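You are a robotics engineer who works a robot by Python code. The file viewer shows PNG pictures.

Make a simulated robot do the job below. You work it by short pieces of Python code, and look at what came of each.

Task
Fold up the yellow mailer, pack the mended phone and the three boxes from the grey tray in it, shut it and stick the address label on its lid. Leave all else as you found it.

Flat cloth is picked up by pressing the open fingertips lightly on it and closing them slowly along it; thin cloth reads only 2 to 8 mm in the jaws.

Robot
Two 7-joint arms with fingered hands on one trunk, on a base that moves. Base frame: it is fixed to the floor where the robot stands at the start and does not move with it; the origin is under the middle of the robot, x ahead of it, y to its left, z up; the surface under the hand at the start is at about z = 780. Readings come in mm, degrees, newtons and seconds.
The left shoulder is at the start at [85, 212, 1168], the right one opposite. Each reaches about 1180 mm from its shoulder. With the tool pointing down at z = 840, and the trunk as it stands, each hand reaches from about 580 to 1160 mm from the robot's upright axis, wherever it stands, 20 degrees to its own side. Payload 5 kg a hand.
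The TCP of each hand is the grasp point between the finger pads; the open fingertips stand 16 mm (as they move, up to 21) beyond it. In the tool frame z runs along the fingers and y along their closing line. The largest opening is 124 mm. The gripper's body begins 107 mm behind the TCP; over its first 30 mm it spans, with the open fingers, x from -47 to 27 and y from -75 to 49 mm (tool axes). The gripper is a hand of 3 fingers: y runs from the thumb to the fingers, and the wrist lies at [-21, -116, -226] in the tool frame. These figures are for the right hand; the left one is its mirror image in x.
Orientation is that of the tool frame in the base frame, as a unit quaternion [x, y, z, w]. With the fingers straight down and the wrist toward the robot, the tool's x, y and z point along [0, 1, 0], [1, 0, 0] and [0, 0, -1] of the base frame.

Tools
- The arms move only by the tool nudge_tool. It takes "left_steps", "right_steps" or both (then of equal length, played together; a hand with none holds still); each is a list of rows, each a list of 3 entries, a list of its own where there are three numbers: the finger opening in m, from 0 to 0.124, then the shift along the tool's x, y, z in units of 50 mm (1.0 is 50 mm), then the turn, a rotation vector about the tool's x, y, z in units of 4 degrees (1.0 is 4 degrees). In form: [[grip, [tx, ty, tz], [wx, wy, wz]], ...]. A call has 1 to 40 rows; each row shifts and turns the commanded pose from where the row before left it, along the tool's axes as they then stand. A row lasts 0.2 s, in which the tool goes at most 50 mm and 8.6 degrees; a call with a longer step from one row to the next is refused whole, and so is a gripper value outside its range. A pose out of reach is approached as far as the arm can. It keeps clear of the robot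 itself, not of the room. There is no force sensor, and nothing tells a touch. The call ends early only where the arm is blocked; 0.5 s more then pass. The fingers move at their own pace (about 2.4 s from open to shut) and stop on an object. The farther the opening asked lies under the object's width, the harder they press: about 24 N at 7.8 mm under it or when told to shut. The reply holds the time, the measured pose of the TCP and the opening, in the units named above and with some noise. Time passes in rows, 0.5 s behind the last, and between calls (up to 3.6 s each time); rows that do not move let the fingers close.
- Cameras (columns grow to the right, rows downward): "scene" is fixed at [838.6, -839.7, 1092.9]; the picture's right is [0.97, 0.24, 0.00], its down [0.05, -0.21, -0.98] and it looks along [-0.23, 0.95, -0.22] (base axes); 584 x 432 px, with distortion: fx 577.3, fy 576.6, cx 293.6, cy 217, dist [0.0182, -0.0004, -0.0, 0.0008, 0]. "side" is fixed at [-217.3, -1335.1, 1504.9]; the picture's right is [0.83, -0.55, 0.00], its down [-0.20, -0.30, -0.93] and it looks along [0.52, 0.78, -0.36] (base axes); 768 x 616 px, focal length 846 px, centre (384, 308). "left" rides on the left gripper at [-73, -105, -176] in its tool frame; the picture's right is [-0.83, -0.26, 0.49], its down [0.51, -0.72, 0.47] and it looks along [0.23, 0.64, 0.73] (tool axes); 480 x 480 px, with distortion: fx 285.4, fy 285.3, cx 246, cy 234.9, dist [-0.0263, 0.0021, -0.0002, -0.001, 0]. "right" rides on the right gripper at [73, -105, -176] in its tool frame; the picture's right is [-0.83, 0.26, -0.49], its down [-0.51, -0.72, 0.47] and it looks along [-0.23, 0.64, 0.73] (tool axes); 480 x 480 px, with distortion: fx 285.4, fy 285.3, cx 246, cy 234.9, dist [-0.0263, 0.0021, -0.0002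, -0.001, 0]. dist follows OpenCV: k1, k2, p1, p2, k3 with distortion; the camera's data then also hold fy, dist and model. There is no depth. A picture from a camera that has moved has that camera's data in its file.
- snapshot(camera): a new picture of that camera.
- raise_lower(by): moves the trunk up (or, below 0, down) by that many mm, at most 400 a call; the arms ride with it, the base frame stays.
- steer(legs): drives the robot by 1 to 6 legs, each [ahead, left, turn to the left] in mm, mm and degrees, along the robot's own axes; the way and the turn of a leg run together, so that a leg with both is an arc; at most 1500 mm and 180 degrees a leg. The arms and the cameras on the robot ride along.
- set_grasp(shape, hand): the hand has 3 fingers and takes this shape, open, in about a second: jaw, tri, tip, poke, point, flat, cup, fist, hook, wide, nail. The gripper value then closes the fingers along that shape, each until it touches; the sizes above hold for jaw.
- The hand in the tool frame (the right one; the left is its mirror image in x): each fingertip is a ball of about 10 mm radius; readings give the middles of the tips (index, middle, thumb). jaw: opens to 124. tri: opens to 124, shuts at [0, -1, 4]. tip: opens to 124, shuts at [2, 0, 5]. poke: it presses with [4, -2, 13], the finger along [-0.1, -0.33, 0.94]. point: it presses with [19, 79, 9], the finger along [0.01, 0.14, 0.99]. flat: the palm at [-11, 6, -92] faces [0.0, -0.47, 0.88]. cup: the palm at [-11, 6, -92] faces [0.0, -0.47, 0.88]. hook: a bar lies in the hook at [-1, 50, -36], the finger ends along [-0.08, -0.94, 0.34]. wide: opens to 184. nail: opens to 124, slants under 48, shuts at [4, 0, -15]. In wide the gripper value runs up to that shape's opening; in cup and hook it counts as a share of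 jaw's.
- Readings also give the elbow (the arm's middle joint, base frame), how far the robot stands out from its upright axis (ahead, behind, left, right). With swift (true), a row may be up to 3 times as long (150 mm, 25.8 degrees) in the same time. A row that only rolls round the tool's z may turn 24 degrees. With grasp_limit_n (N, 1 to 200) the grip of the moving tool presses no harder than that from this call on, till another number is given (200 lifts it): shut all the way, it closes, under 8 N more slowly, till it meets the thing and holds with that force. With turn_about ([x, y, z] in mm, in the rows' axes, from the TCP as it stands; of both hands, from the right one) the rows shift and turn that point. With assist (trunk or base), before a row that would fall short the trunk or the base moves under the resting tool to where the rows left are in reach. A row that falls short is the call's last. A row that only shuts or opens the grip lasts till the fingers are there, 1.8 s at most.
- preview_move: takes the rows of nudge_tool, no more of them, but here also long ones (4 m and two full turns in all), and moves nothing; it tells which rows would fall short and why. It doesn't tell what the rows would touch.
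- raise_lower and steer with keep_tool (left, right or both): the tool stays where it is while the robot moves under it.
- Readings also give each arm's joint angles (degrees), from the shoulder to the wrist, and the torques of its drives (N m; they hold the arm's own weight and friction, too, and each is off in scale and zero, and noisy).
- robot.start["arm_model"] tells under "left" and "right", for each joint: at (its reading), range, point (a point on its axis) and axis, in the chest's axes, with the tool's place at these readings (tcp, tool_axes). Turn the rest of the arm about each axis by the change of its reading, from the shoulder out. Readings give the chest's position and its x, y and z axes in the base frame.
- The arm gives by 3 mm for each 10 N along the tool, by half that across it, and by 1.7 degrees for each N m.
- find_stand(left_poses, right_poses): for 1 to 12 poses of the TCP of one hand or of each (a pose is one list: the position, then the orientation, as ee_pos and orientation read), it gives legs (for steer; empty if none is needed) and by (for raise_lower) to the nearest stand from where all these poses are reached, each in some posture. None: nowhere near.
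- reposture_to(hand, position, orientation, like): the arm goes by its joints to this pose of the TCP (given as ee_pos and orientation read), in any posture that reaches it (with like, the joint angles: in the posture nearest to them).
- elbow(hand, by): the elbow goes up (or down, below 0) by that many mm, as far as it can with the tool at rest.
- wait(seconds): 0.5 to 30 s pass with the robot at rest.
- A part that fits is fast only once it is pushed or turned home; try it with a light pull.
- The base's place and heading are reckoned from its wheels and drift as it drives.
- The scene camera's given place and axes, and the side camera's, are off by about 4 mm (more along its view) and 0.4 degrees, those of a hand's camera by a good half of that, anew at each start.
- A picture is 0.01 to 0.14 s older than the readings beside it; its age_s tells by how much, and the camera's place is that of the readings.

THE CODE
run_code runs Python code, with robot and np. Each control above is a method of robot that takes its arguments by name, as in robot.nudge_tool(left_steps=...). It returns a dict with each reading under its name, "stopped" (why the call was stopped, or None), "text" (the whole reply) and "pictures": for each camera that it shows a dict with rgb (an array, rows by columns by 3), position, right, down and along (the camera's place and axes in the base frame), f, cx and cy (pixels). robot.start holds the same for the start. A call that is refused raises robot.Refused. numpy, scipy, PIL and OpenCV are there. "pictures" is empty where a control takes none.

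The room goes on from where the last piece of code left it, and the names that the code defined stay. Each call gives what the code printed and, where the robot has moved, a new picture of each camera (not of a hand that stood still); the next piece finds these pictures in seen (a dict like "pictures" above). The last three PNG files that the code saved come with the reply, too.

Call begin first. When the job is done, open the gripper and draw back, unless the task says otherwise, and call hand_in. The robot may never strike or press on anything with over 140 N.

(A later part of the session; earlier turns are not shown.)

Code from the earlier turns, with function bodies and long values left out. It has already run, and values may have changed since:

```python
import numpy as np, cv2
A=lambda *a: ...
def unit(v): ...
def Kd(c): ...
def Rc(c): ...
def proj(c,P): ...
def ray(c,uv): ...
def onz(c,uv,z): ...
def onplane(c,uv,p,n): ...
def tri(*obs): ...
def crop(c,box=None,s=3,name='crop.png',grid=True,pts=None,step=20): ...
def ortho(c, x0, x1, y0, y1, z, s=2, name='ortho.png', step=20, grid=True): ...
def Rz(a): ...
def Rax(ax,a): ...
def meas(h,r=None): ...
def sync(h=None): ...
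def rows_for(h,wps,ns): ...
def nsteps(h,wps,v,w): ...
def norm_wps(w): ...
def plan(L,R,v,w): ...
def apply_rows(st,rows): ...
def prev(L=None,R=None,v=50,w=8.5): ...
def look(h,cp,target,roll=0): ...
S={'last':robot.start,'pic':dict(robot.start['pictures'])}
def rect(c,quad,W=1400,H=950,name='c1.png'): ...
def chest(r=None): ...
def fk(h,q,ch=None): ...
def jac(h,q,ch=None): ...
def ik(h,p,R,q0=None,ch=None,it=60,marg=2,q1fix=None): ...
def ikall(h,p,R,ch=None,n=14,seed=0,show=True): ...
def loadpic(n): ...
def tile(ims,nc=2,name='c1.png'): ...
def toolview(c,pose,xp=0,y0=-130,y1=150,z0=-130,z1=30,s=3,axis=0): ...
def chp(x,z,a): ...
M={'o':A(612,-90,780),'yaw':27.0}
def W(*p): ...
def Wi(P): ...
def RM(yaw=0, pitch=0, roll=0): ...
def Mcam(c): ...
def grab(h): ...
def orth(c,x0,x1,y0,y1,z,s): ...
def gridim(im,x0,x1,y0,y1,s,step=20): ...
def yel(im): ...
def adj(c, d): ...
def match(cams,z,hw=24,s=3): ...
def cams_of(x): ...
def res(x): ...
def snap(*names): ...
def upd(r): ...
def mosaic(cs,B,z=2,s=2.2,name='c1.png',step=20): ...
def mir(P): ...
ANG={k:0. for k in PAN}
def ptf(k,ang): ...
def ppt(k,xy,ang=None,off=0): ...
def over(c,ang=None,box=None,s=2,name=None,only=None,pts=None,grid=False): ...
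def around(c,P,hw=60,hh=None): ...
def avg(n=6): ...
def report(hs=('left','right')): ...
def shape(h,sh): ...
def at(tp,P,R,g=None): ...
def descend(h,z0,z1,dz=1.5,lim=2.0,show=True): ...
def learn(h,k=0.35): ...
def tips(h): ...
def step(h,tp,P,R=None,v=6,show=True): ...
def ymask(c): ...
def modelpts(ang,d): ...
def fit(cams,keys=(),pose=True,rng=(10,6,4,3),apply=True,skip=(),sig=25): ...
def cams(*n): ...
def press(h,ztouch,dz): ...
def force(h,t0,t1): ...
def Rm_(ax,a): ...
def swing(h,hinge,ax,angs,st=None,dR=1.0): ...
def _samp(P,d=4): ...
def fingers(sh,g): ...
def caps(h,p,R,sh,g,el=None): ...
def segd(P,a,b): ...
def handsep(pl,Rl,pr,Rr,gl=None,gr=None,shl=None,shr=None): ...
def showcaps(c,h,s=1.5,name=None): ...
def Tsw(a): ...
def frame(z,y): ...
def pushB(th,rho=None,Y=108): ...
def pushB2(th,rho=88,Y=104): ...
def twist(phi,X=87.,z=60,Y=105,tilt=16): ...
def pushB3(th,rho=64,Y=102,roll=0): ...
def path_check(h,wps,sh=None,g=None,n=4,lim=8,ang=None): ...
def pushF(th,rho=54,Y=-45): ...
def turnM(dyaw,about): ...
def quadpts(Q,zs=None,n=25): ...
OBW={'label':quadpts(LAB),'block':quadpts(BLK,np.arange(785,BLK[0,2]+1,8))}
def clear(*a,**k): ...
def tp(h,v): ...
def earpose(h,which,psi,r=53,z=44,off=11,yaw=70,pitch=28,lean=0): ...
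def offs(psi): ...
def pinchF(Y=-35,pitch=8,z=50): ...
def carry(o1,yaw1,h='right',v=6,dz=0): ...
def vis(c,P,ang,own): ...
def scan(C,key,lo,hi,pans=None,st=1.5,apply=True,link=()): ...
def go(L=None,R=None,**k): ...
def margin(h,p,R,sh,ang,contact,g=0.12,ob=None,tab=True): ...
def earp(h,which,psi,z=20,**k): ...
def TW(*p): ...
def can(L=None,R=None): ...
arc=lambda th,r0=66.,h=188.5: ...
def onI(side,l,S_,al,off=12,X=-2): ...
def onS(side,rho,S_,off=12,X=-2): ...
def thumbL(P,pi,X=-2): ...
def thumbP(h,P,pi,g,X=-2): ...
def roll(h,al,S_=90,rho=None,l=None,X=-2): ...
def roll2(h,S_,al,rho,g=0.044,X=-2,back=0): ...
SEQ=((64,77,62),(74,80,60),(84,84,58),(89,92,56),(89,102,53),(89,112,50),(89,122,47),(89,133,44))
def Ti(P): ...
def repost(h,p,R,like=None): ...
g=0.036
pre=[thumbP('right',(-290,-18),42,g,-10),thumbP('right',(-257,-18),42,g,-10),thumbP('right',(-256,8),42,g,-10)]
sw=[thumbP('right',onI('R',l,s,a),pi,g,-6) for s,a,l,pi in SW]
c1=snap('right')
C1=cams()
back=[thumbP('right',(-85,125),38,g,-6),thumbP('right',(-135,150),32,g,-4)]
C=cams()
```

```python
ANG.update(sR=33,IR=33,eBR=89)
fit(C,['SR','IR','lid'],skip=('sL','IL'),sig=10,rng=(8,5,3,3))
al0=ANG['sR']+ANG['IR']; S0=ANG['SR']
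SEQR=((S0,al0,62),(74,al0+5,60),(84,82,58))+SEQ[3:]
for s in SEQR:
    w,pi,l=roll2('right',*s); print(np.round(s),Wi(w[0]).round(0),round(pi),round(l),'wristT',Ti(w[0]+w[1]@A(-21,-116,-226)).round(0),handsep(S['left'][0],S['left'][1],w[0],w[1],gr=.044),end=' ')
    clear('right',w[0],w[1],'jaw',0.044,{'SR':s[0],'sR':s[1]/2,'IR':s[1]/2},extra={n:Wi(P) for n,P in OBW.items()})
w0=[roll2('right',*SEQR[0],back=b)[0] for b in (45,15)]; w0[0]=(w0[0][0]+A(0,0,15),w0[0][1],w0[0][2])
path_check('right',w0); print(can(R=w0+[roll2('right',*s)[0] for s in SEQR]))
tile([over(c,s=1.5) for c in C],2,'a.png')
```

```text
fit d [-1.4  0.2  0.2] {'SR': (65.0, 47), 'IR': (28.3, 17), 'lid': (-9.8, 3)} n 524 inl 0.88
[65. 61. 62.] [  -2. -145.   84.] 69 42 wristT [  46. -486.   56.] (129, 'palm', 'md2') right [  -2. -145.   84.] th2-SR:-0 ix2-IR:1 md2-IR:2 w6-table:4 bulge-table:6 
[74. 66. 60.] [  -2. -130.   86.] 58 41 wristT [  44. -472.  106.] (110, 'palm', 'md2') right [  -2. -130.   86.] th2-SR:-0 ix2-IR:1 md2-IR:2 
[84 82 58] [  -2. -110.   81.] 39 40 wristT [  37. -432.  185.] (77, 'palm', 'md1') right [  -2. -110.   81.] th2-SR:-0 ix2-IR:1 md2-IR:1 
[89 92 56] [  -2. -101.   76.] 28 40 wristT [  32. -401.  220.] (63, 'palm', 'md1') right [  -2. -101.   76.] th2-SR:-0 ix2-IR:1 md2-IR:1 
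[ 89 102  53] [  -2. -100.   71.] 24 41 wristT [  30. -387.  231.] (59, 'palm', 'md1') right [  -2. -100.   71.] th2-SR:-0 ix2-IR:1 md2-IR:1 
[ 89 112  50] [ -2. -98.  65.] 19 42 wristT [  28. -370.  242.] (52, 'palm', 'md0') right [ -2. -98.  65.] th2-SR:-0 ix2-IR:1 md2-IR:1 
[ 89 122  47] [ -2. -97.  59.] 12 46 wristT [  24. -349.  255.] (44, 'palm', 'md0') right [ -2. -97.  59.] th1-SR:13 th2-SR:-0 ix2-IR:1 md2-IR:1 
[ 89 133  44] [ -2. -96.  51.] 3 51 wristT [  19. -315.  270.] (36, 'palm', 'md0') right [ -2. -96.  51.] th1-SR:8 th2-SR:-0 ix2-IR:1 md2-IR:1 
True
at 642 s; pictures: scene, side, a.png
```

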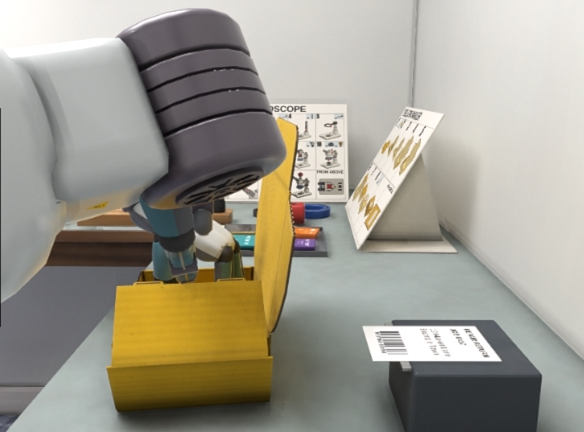

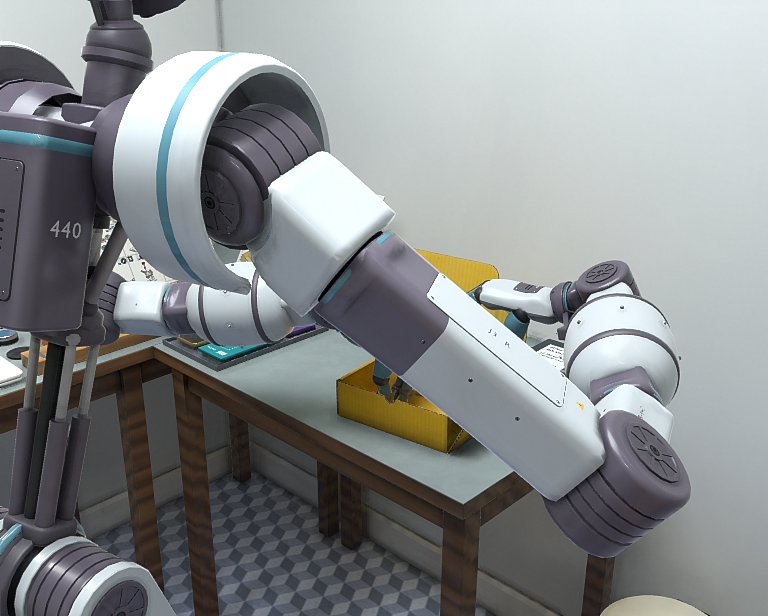

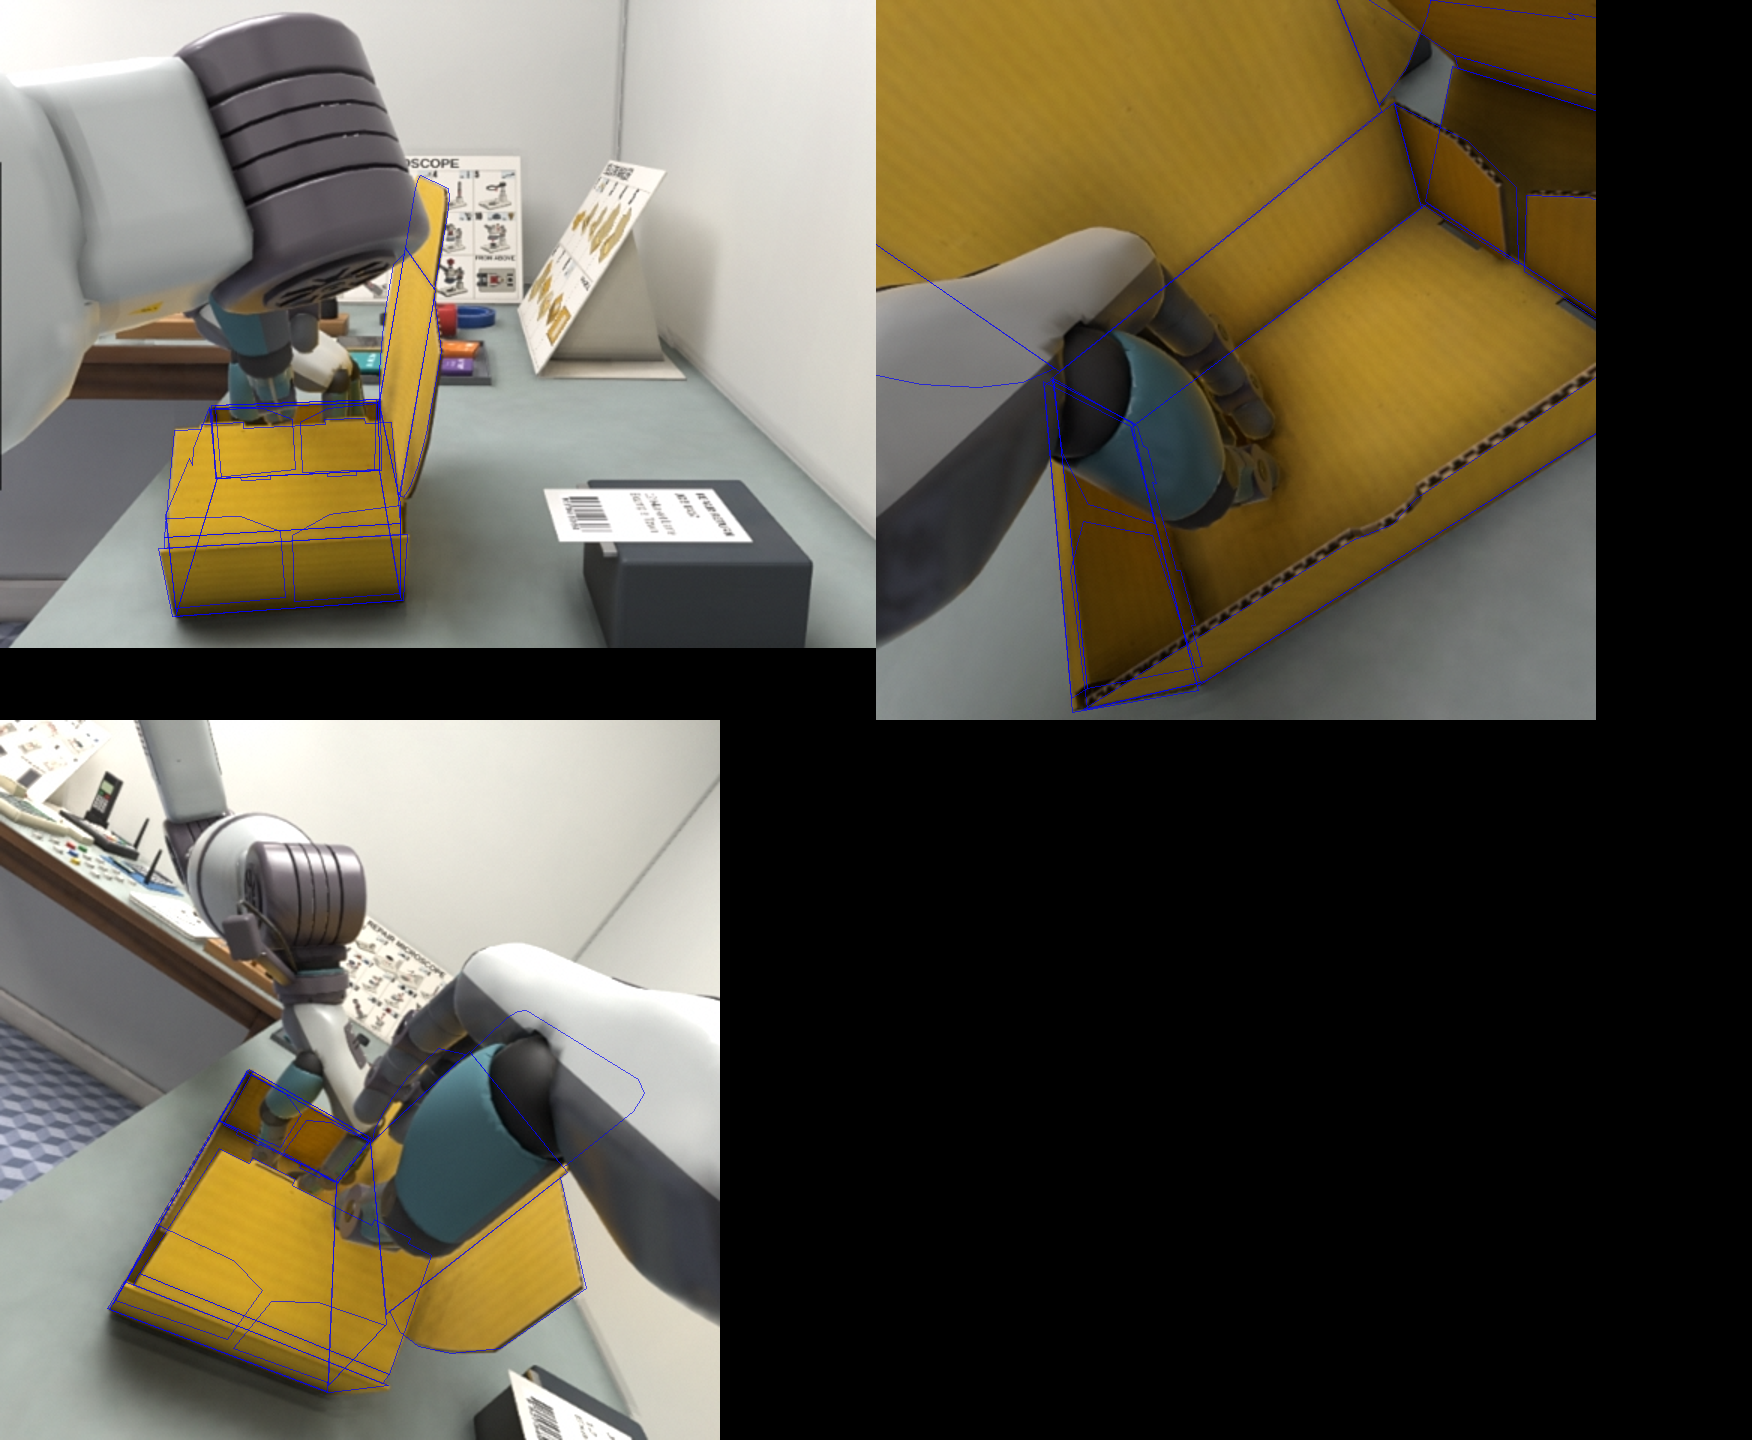

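```python
SEQR=((65,71,62),(74,76,60),(84,84,58))+SEQ[3:]
w0=[roll2('right',*SEQR[0],back=b)[0] for b in (48,16)]; w0[0]=(w0[0][0]+A(0,0,12),w0[0][1],w0[0][2])
path_check('right',w0)
go(R=w0[0],v=20,w=4); learn('right'); go(R=w0[1],v=10,w=4)
c1=snap('right'); a1=dict(ANG)
go(R=[roll2('right',*s)[0] for s in SEQR[:5]],v=5,w=3)
ANG.update(SR=89,sR=51,IR=51)
C=cams()
tile([over(c,s=1.5) for c in C]+[over(c1,a1,s=1.5)],2,'a.png')
```

```text
right p [  -1.8 -185.7  117.9] err [ 0.2 -2.6  0.3] rot [ 0.1  0.  -0.5] g 41.7 tips [[-11.0, -167.0, 144.0], [14.0, -166.0, 144.0], [-1.0, -197.0, 88.0]] elb [-421. -434.  179.] q [ 24.  40.  -4.  80. 139. -88. -95.]
right p [  -2.7 -155.5   89.9] err [-0.7 -0.6 -0.7] rot [0.  0.1 0.2] g 41.7 tips [[-12.0, -137.0, 116.0], [13.0, -136.0, 116.0], [-2.0, -167.0, 60.0]] elb [-418. -417.  169.] q [ 24.  37.  -7.  79. 138. -87. -97.]
right p [ -1.5 -99.9  69.9] err [ 0.5 -0.1 -0.8] rot [-0.3 -0.1  0.1] g 42.5 tips [[-11.0, -69.0, 78.0], [16.0, -67.0, 78.0], [-1.0, -127.0, 53.0]] elb [-383. -479.  234.] q [ 31.  48. -22. 100. 106. -67. -73.]
at 650 s; pictures: scene, right, side, a.png
```

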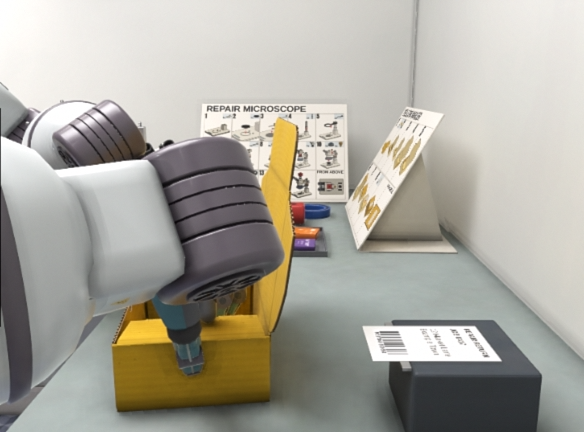

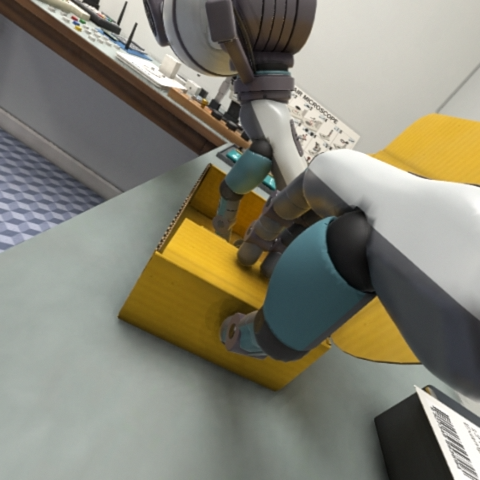

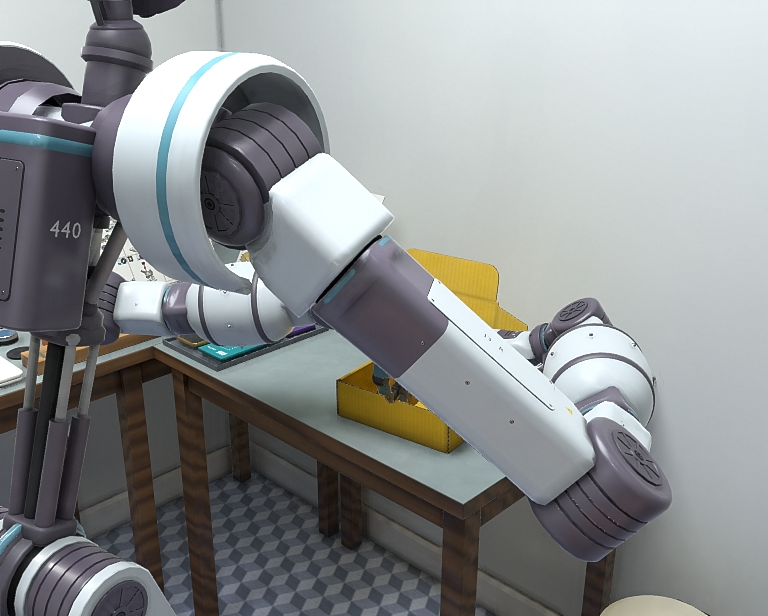

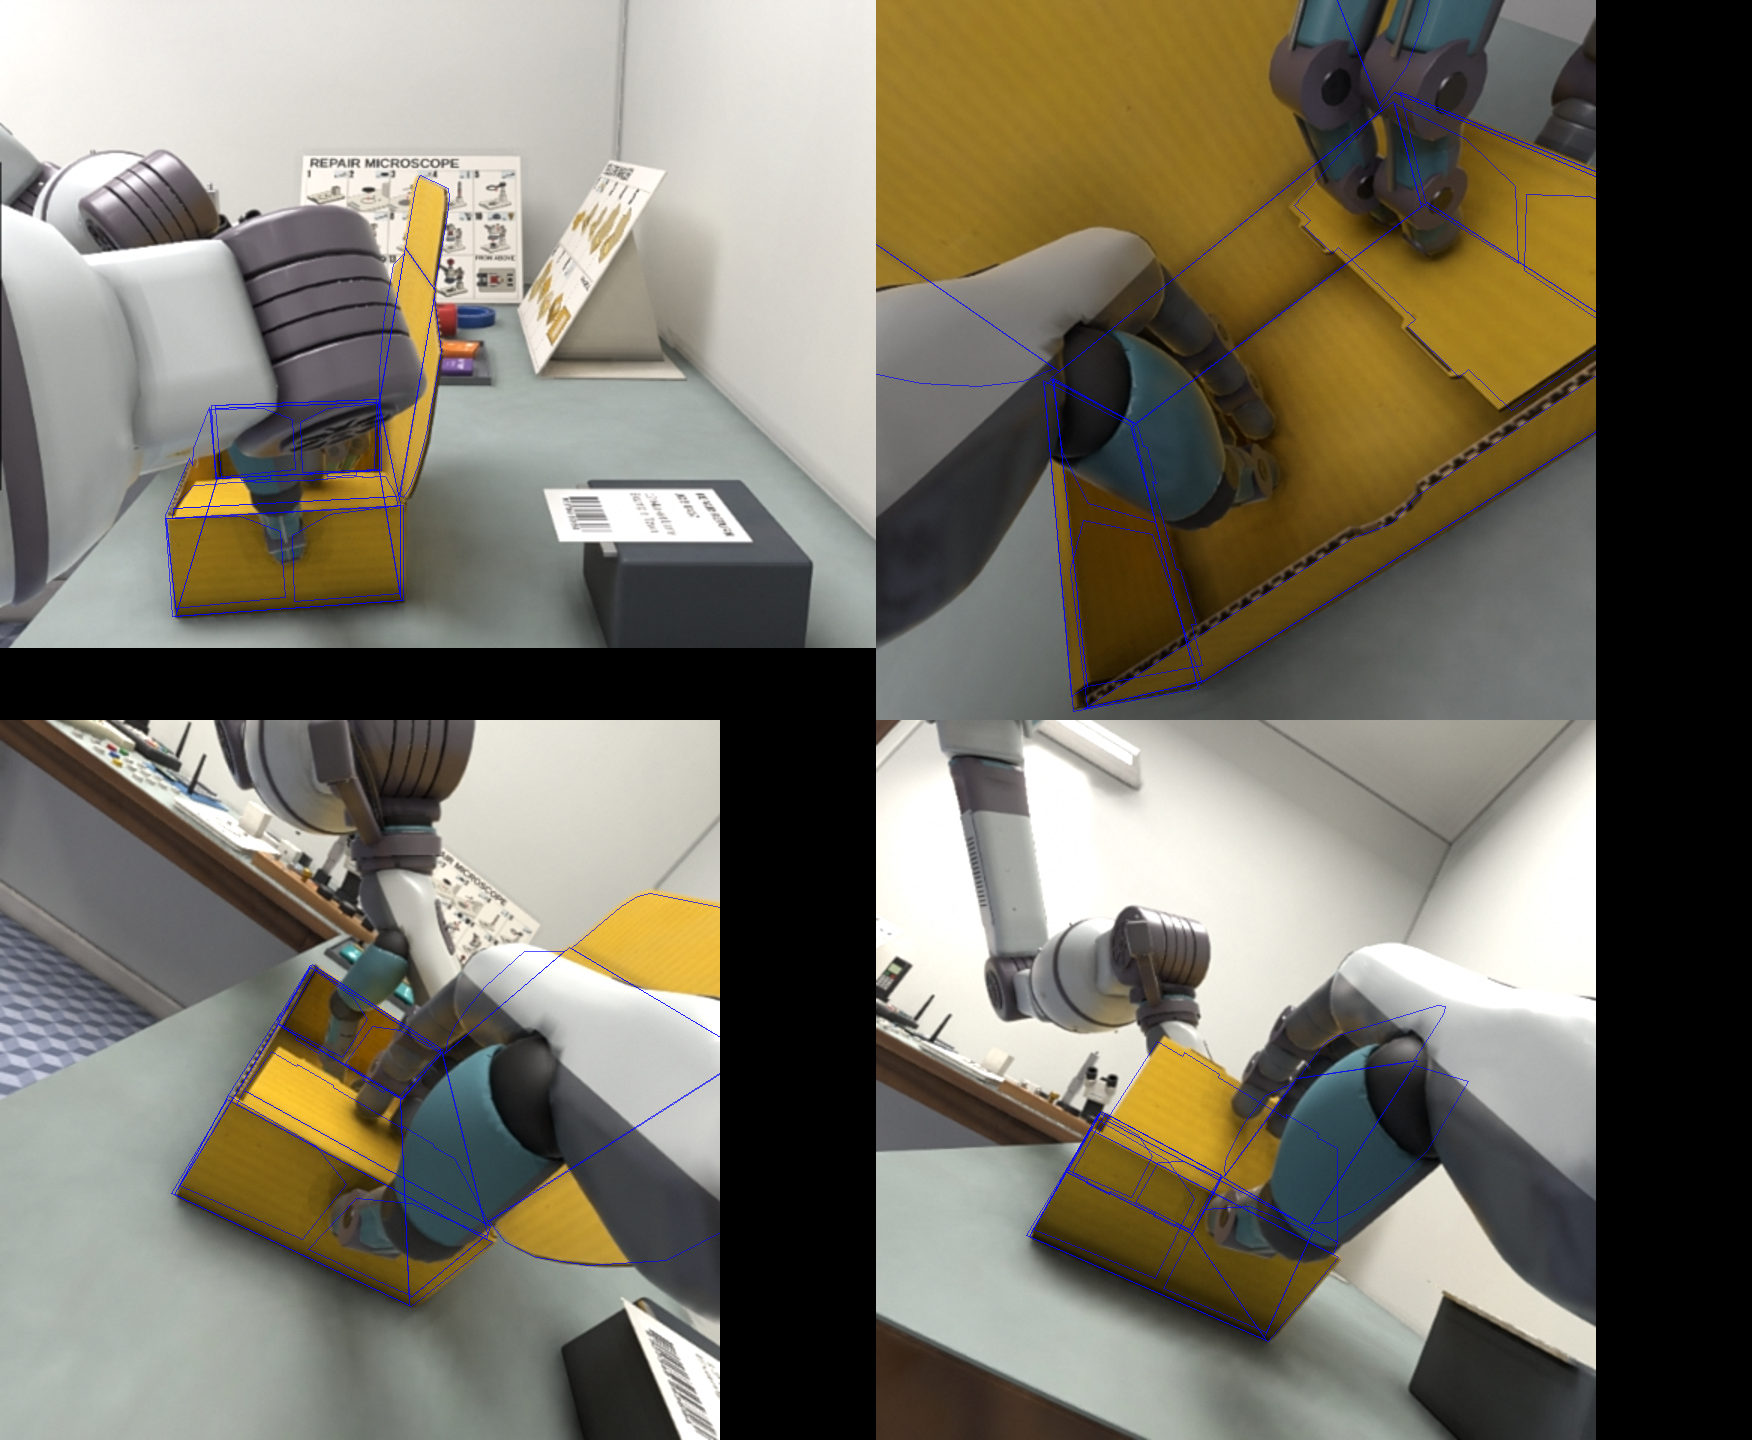

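```python
go(R=[roll2('right',*s)[0] for s in SEQR[5:]],v=4,w=3)
pL=Wi(S['left'][0]); go(L=(W(pL[0]-3,pL[1],25),),v=5,quiet=True)
go(R=(W(-2,-110,36),RM(90,1),0.0),v=3,w=3,grasp_limit_n=200)
for i in range(4):
    r=upd(robot.nudge_tool(right_steps=[[0.0,[0,0,0],[0,0,0]]]*8)); print(r['right_grip_width'],r['right_fingertips'],r['stopped'])
ANG.update(SR=90,sR=90,IR=90)
C=cams()
tile([over(c,s=1.5,only=['base','SR','sR','IR']) for c in C]+[crop(C[1],(280,50,480,250),3.6,None,False)],2,'a.png')
```

```text
right p [ -1.5 -95.5  51.3] err [0.5 0.  0.6] rot [-0.1 -0.4  0.1] g 43.7 tips [[-11.0, -64.0, 48.0], [16.0, -62.0, 48.0], [-1.0, -129.0, 45.0]] elb [-342. -476.  257.] q [ 39.  50. -33. 105.  85. -70. -56.]
right p [  -1.8 -110.7   34.6] err [ 0.2 -0.7 -1.4] rot [-0.   0.3  0.1] g 32.4 tips [[-11.0, -87.0, 30.0], [14.0, -85.0, 32.0], [-2.0, -133.0, 33.0]] elb [-342. -481.  254.] q [ 39.  50. -34. 104.  84. -70. -57.]
20.1 [[7.1, 18.0, 5.5], [-15.6, 19.0, 4.4], [0.5, -19.6, 3.0]] None
20.1 [[7.1, 18.0, 5.5], [-15.6, 19.0, 4.4], [0.5, -19.6, 3.0]] None
20.1 [[7.1, 18.0, 5.5], [-15.6, 19.0, 4.4], [0.2, -18.3, 2.4]] None
20.1 [[8.4, 17.4, 4.3], [-15.6, 19.0, 4.4], [0.2, -18.3, 2.4]] None
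at 663 s; pictures: scene, right, left, side, a.png
```

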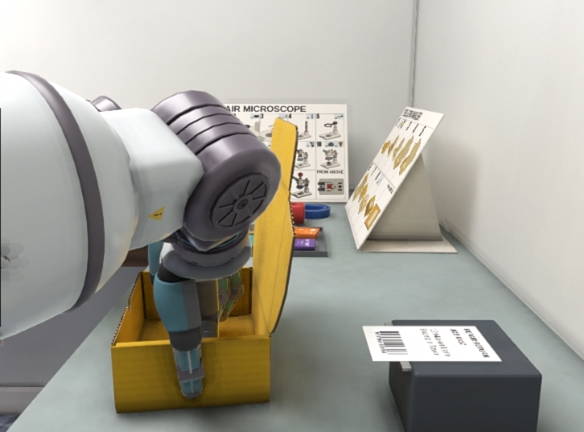

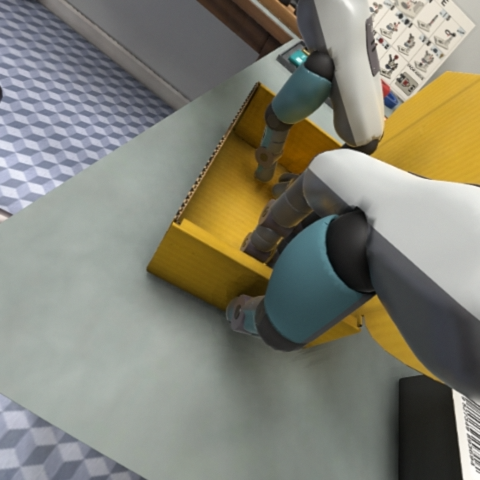

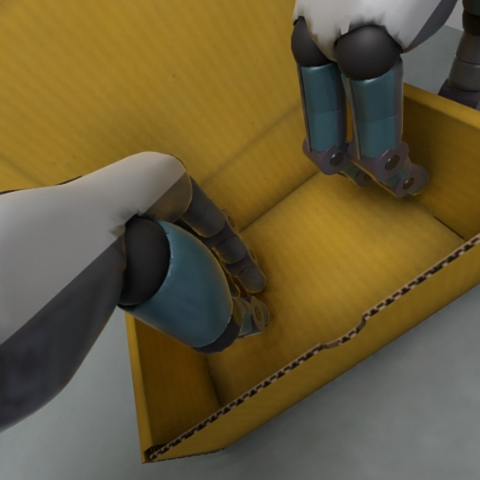

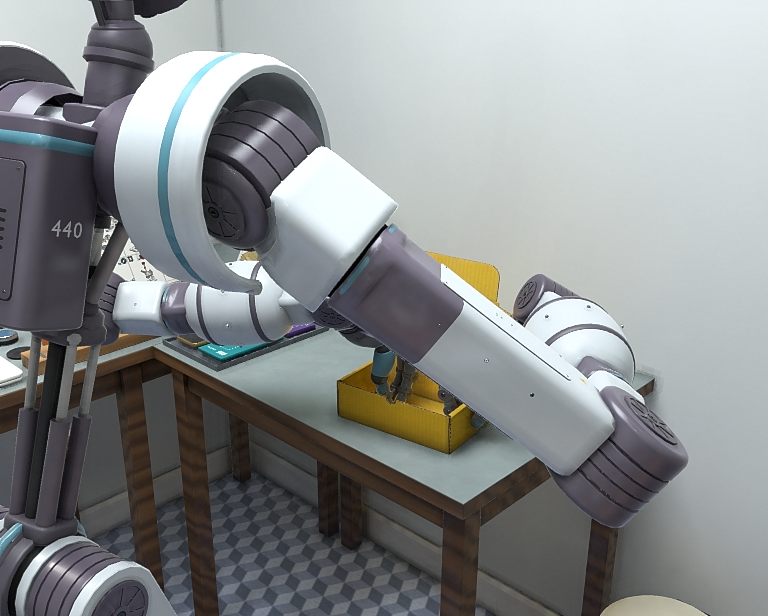

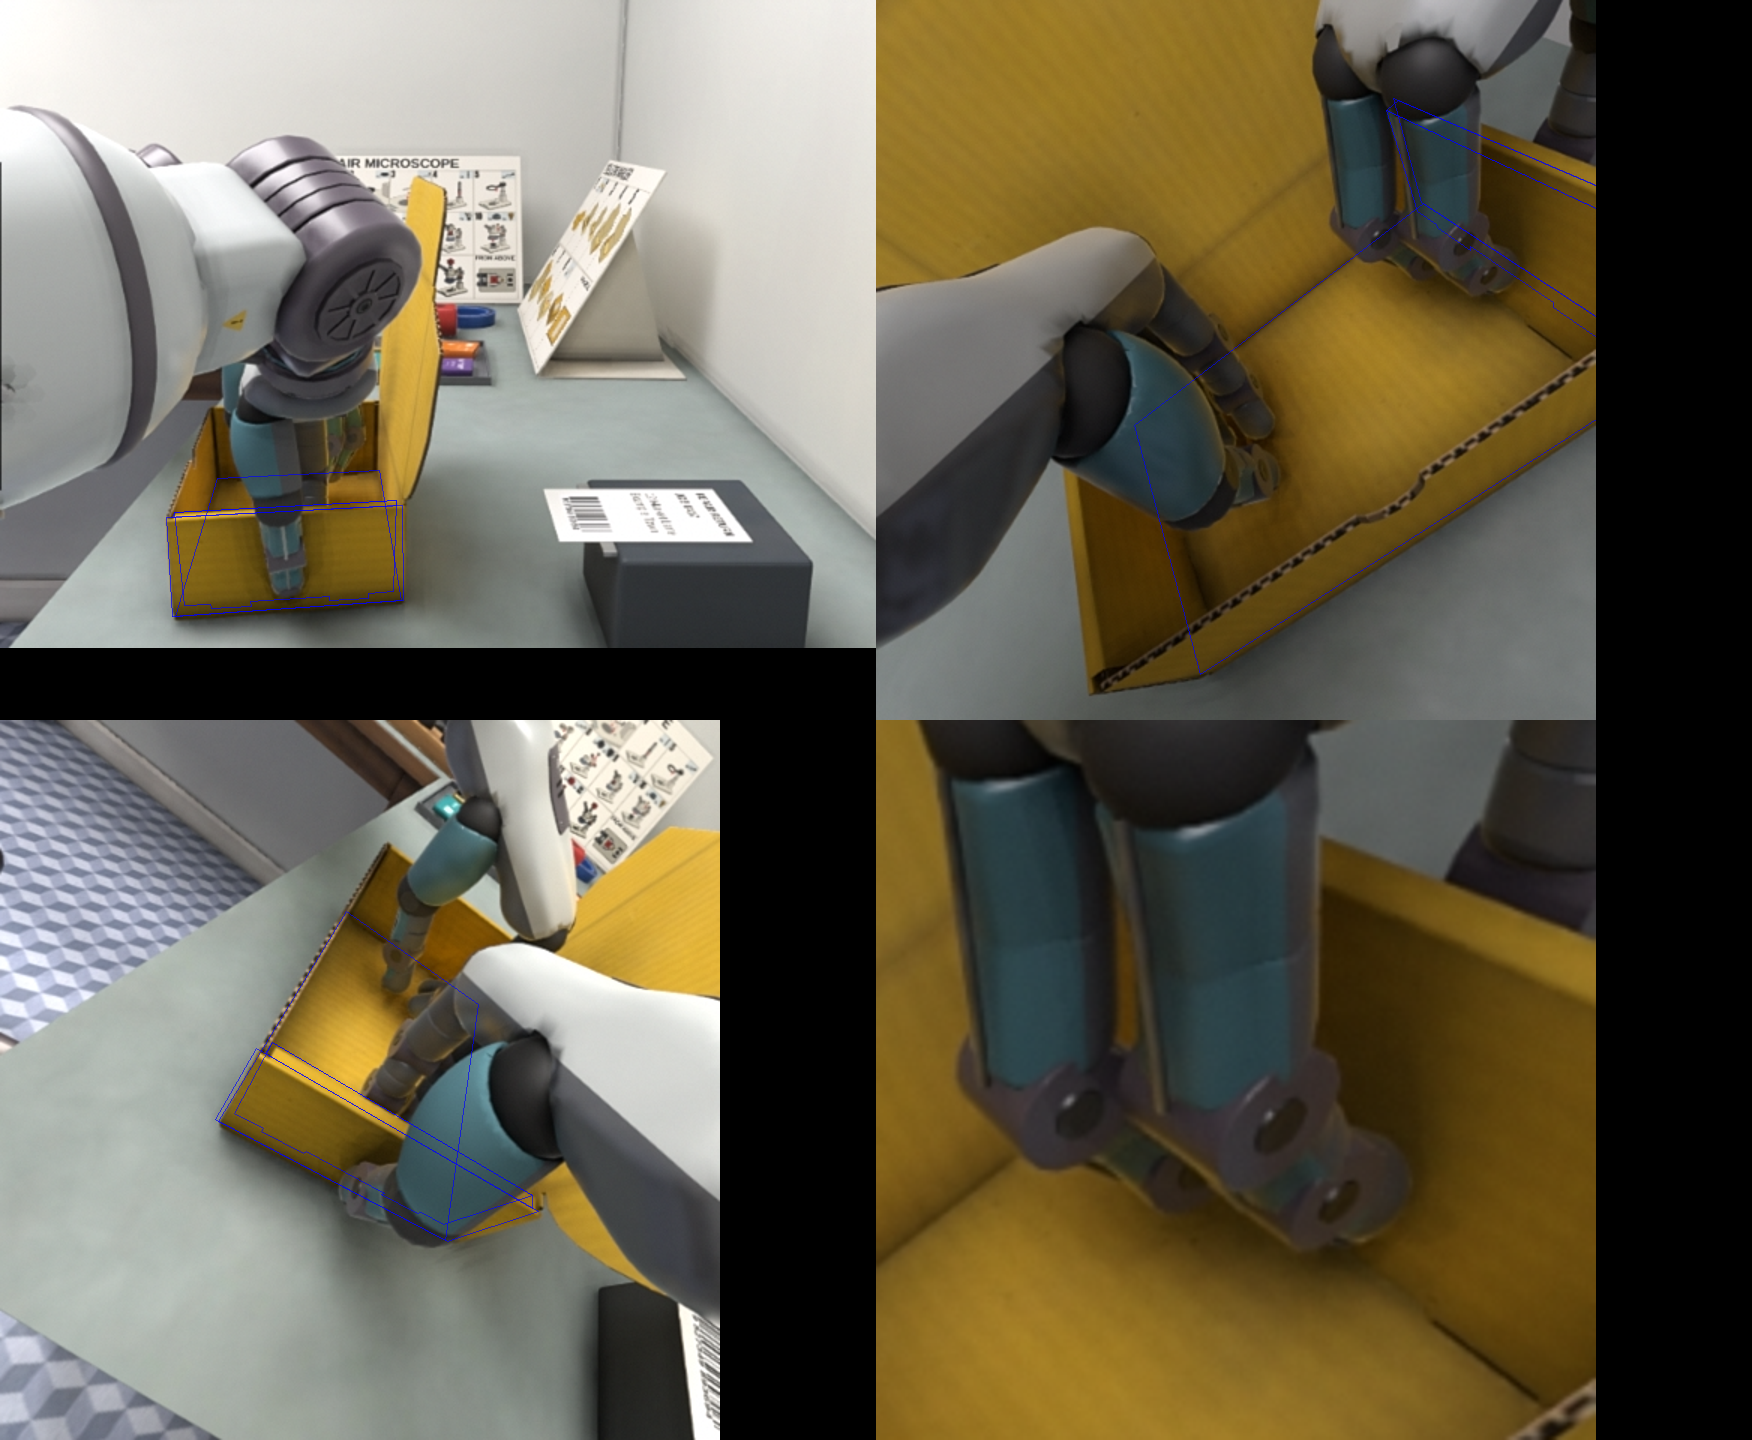

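```python
for lim in (60,200):
    r=upd(robot.nudge_tool(right_steps=[[0.0,[0,0,0],[0,0,0]]]*10,grasp_limit_n=lim)); print(lim,r['right_grip_width'],r['right_fingertips'],r['stopped'])
report()
```

```text
60 20.1 [[8.4, 17.4, 4.3], [-16.1, 18.6, 4.0], [0.1, -17.5, 2.2]] None
200 19.5 [[8.4, 17.4, 4.3], [-16.1, 18.6, 4.0], [-0.3, -16.4, 1.4]] None
left p [-4.9 44.7 24.2] err [-0.6 -0.2 -0.8] rot [0.1 0.  0.2] g 7.0 tips [[5.0, 35.0, 20.0], [10.0, 59.0, 20.0], [-18.0, 46.0, 20.0]] elb [-303.  479.  200.] q [ 55.  25. -70. 112.  12. -81.  60.]
right p [  -2.5 -110.3   34.3] err [-0.5 -0.3 -1.7] rot [ 0.2  0.2 -0. ] g 19.5 tips [[-11.0, -93.0, 30.0], [14.0, -92.0, 31.0], [-2.0, -127.0, 33.0]] elb [-346. -480.  256.] q [ 39.  50. -34. 104.  84. -70. -56.]
at 668 s; pictures: scene, side
```

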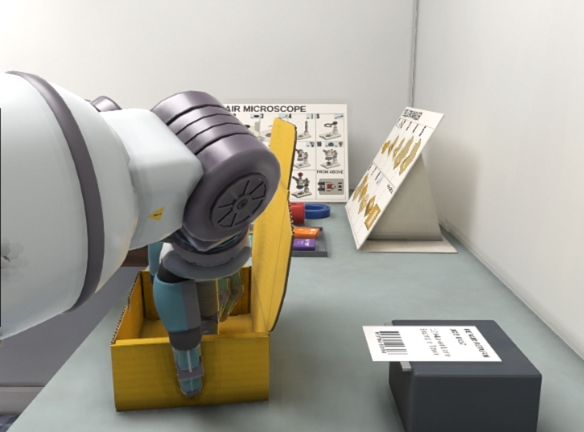

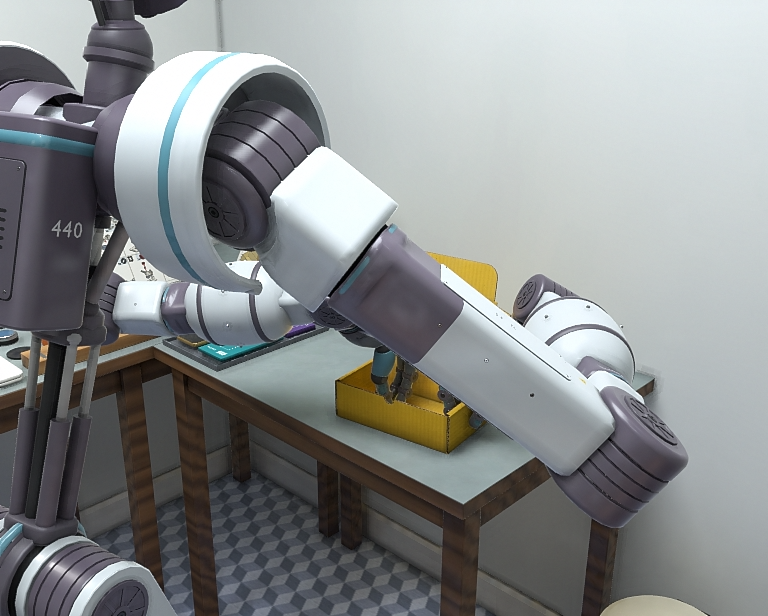

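```python
for lim in (100,200,200):
    r=upd(robot.nudge_tool(right_steps=[[0.0,[0,0,0],[0,0,0]]]*10,grasp_limit_n=lim)); print(lim,r['right_grip_width'],r['right_fingertips'],r['stopped'])
C=cams()
tile([over(c,s=1.5,only=['base','SR','sR','IR']) for c in C]+[crop(C[1],(280,50,480,250),3.6,None,False)],2,'a.png')
```

```text
100 16.0 [[9.1, 14.2, 4.2], [-15.6, 16.1, 2.9], [1.4, -13.2, 2.0]] None
200 10.8 [[8.0, 12.5, 4.9], [-14.7, 15.2, 4.4], [-0.5, -11.4, 0.5]] None
200 10.8 [[8.0, 12.5, 4.9], [-14.7, 15.2, 4.4], [-0.5, -11.4, 0.5]] None
at 676 s; pictures: scene, right, side, a.png
```

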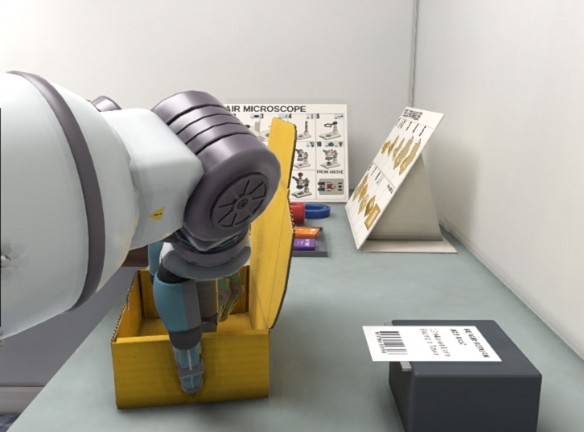

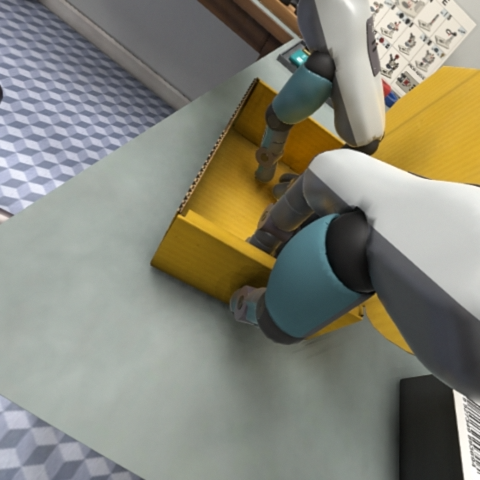

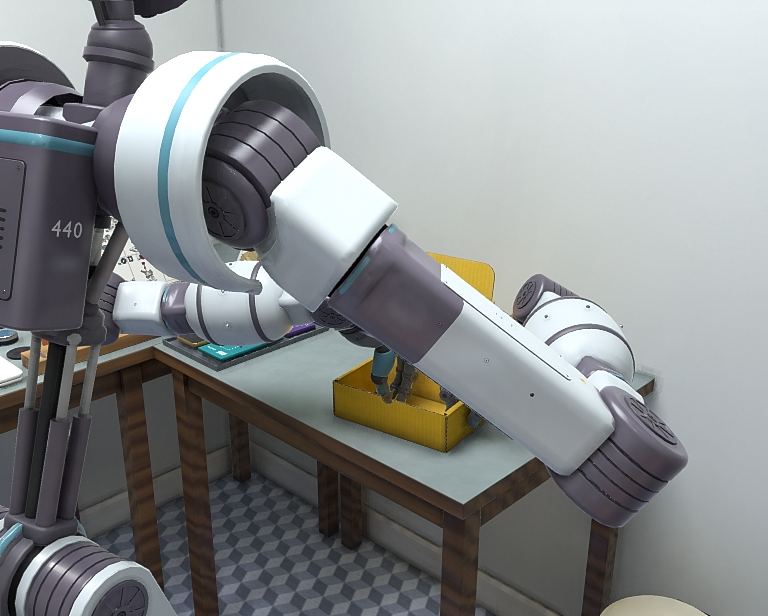

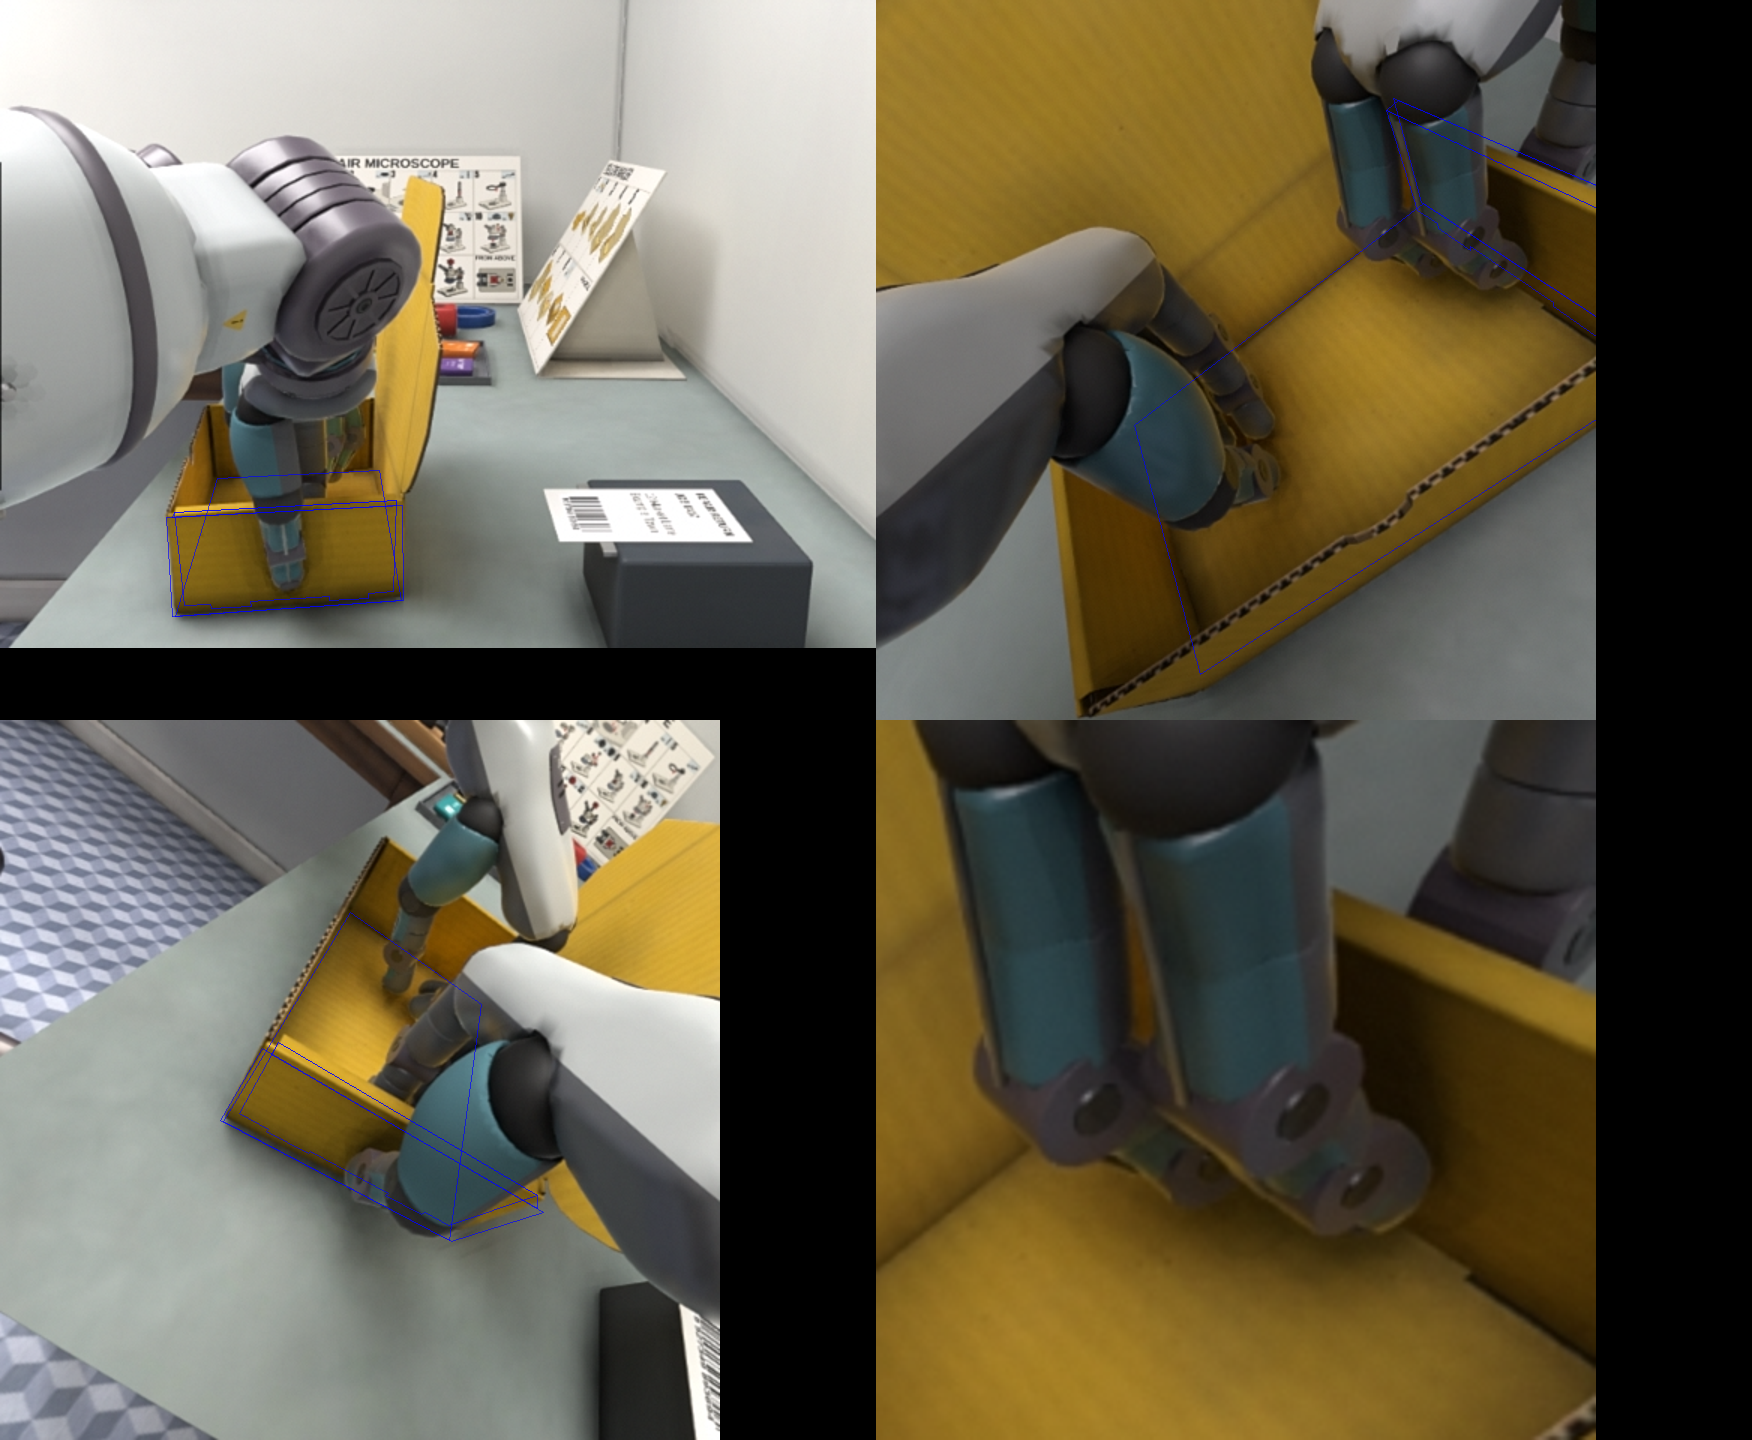

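```python
go(R=(None,None,0.05),quiet=True); upd(robot.wait(seconds=1))
pr=Wi(S['right'][0]); go(R=[(W(pr[0],pr[1],130),),(W(pr[0]-30,pr[1]-60,170),)],v=15)
C=cams(); fit(C,['lid','B','F'],skip=('sL','IL','sR','IR'))
tile([crop(C[1],(300,40,480,260),3.3,None,False),over(C[1],box=(300,40,480,260),s=3.3,only=['base','SR','sR','IR']),over(C[2],s=1.5),over(C[0],s=1.2)],2,'a.png')
```

```text
right p [ -32.1 -170.2  168.3] err [-0.1 -0.2 -1.7] rot [-0.2  0.1  0.1] g 46.2 tips [[-40.0, -136.0, 164.0], [-17.0, -137.0, 164.0], [-32.0, -205.0, 165.0]] elb [-367. -544.  333.] q [ 38.  62. -25. 115.  95. -75. -52.]
fit d [-3.2  3.9  1.3] {'lid': (-6.1, 2), 'B': (87.5, 0), 'F': (88.5, 112)} n 516 inl 0.83
at 682 s; pictures: scene, right, side, a.png
```

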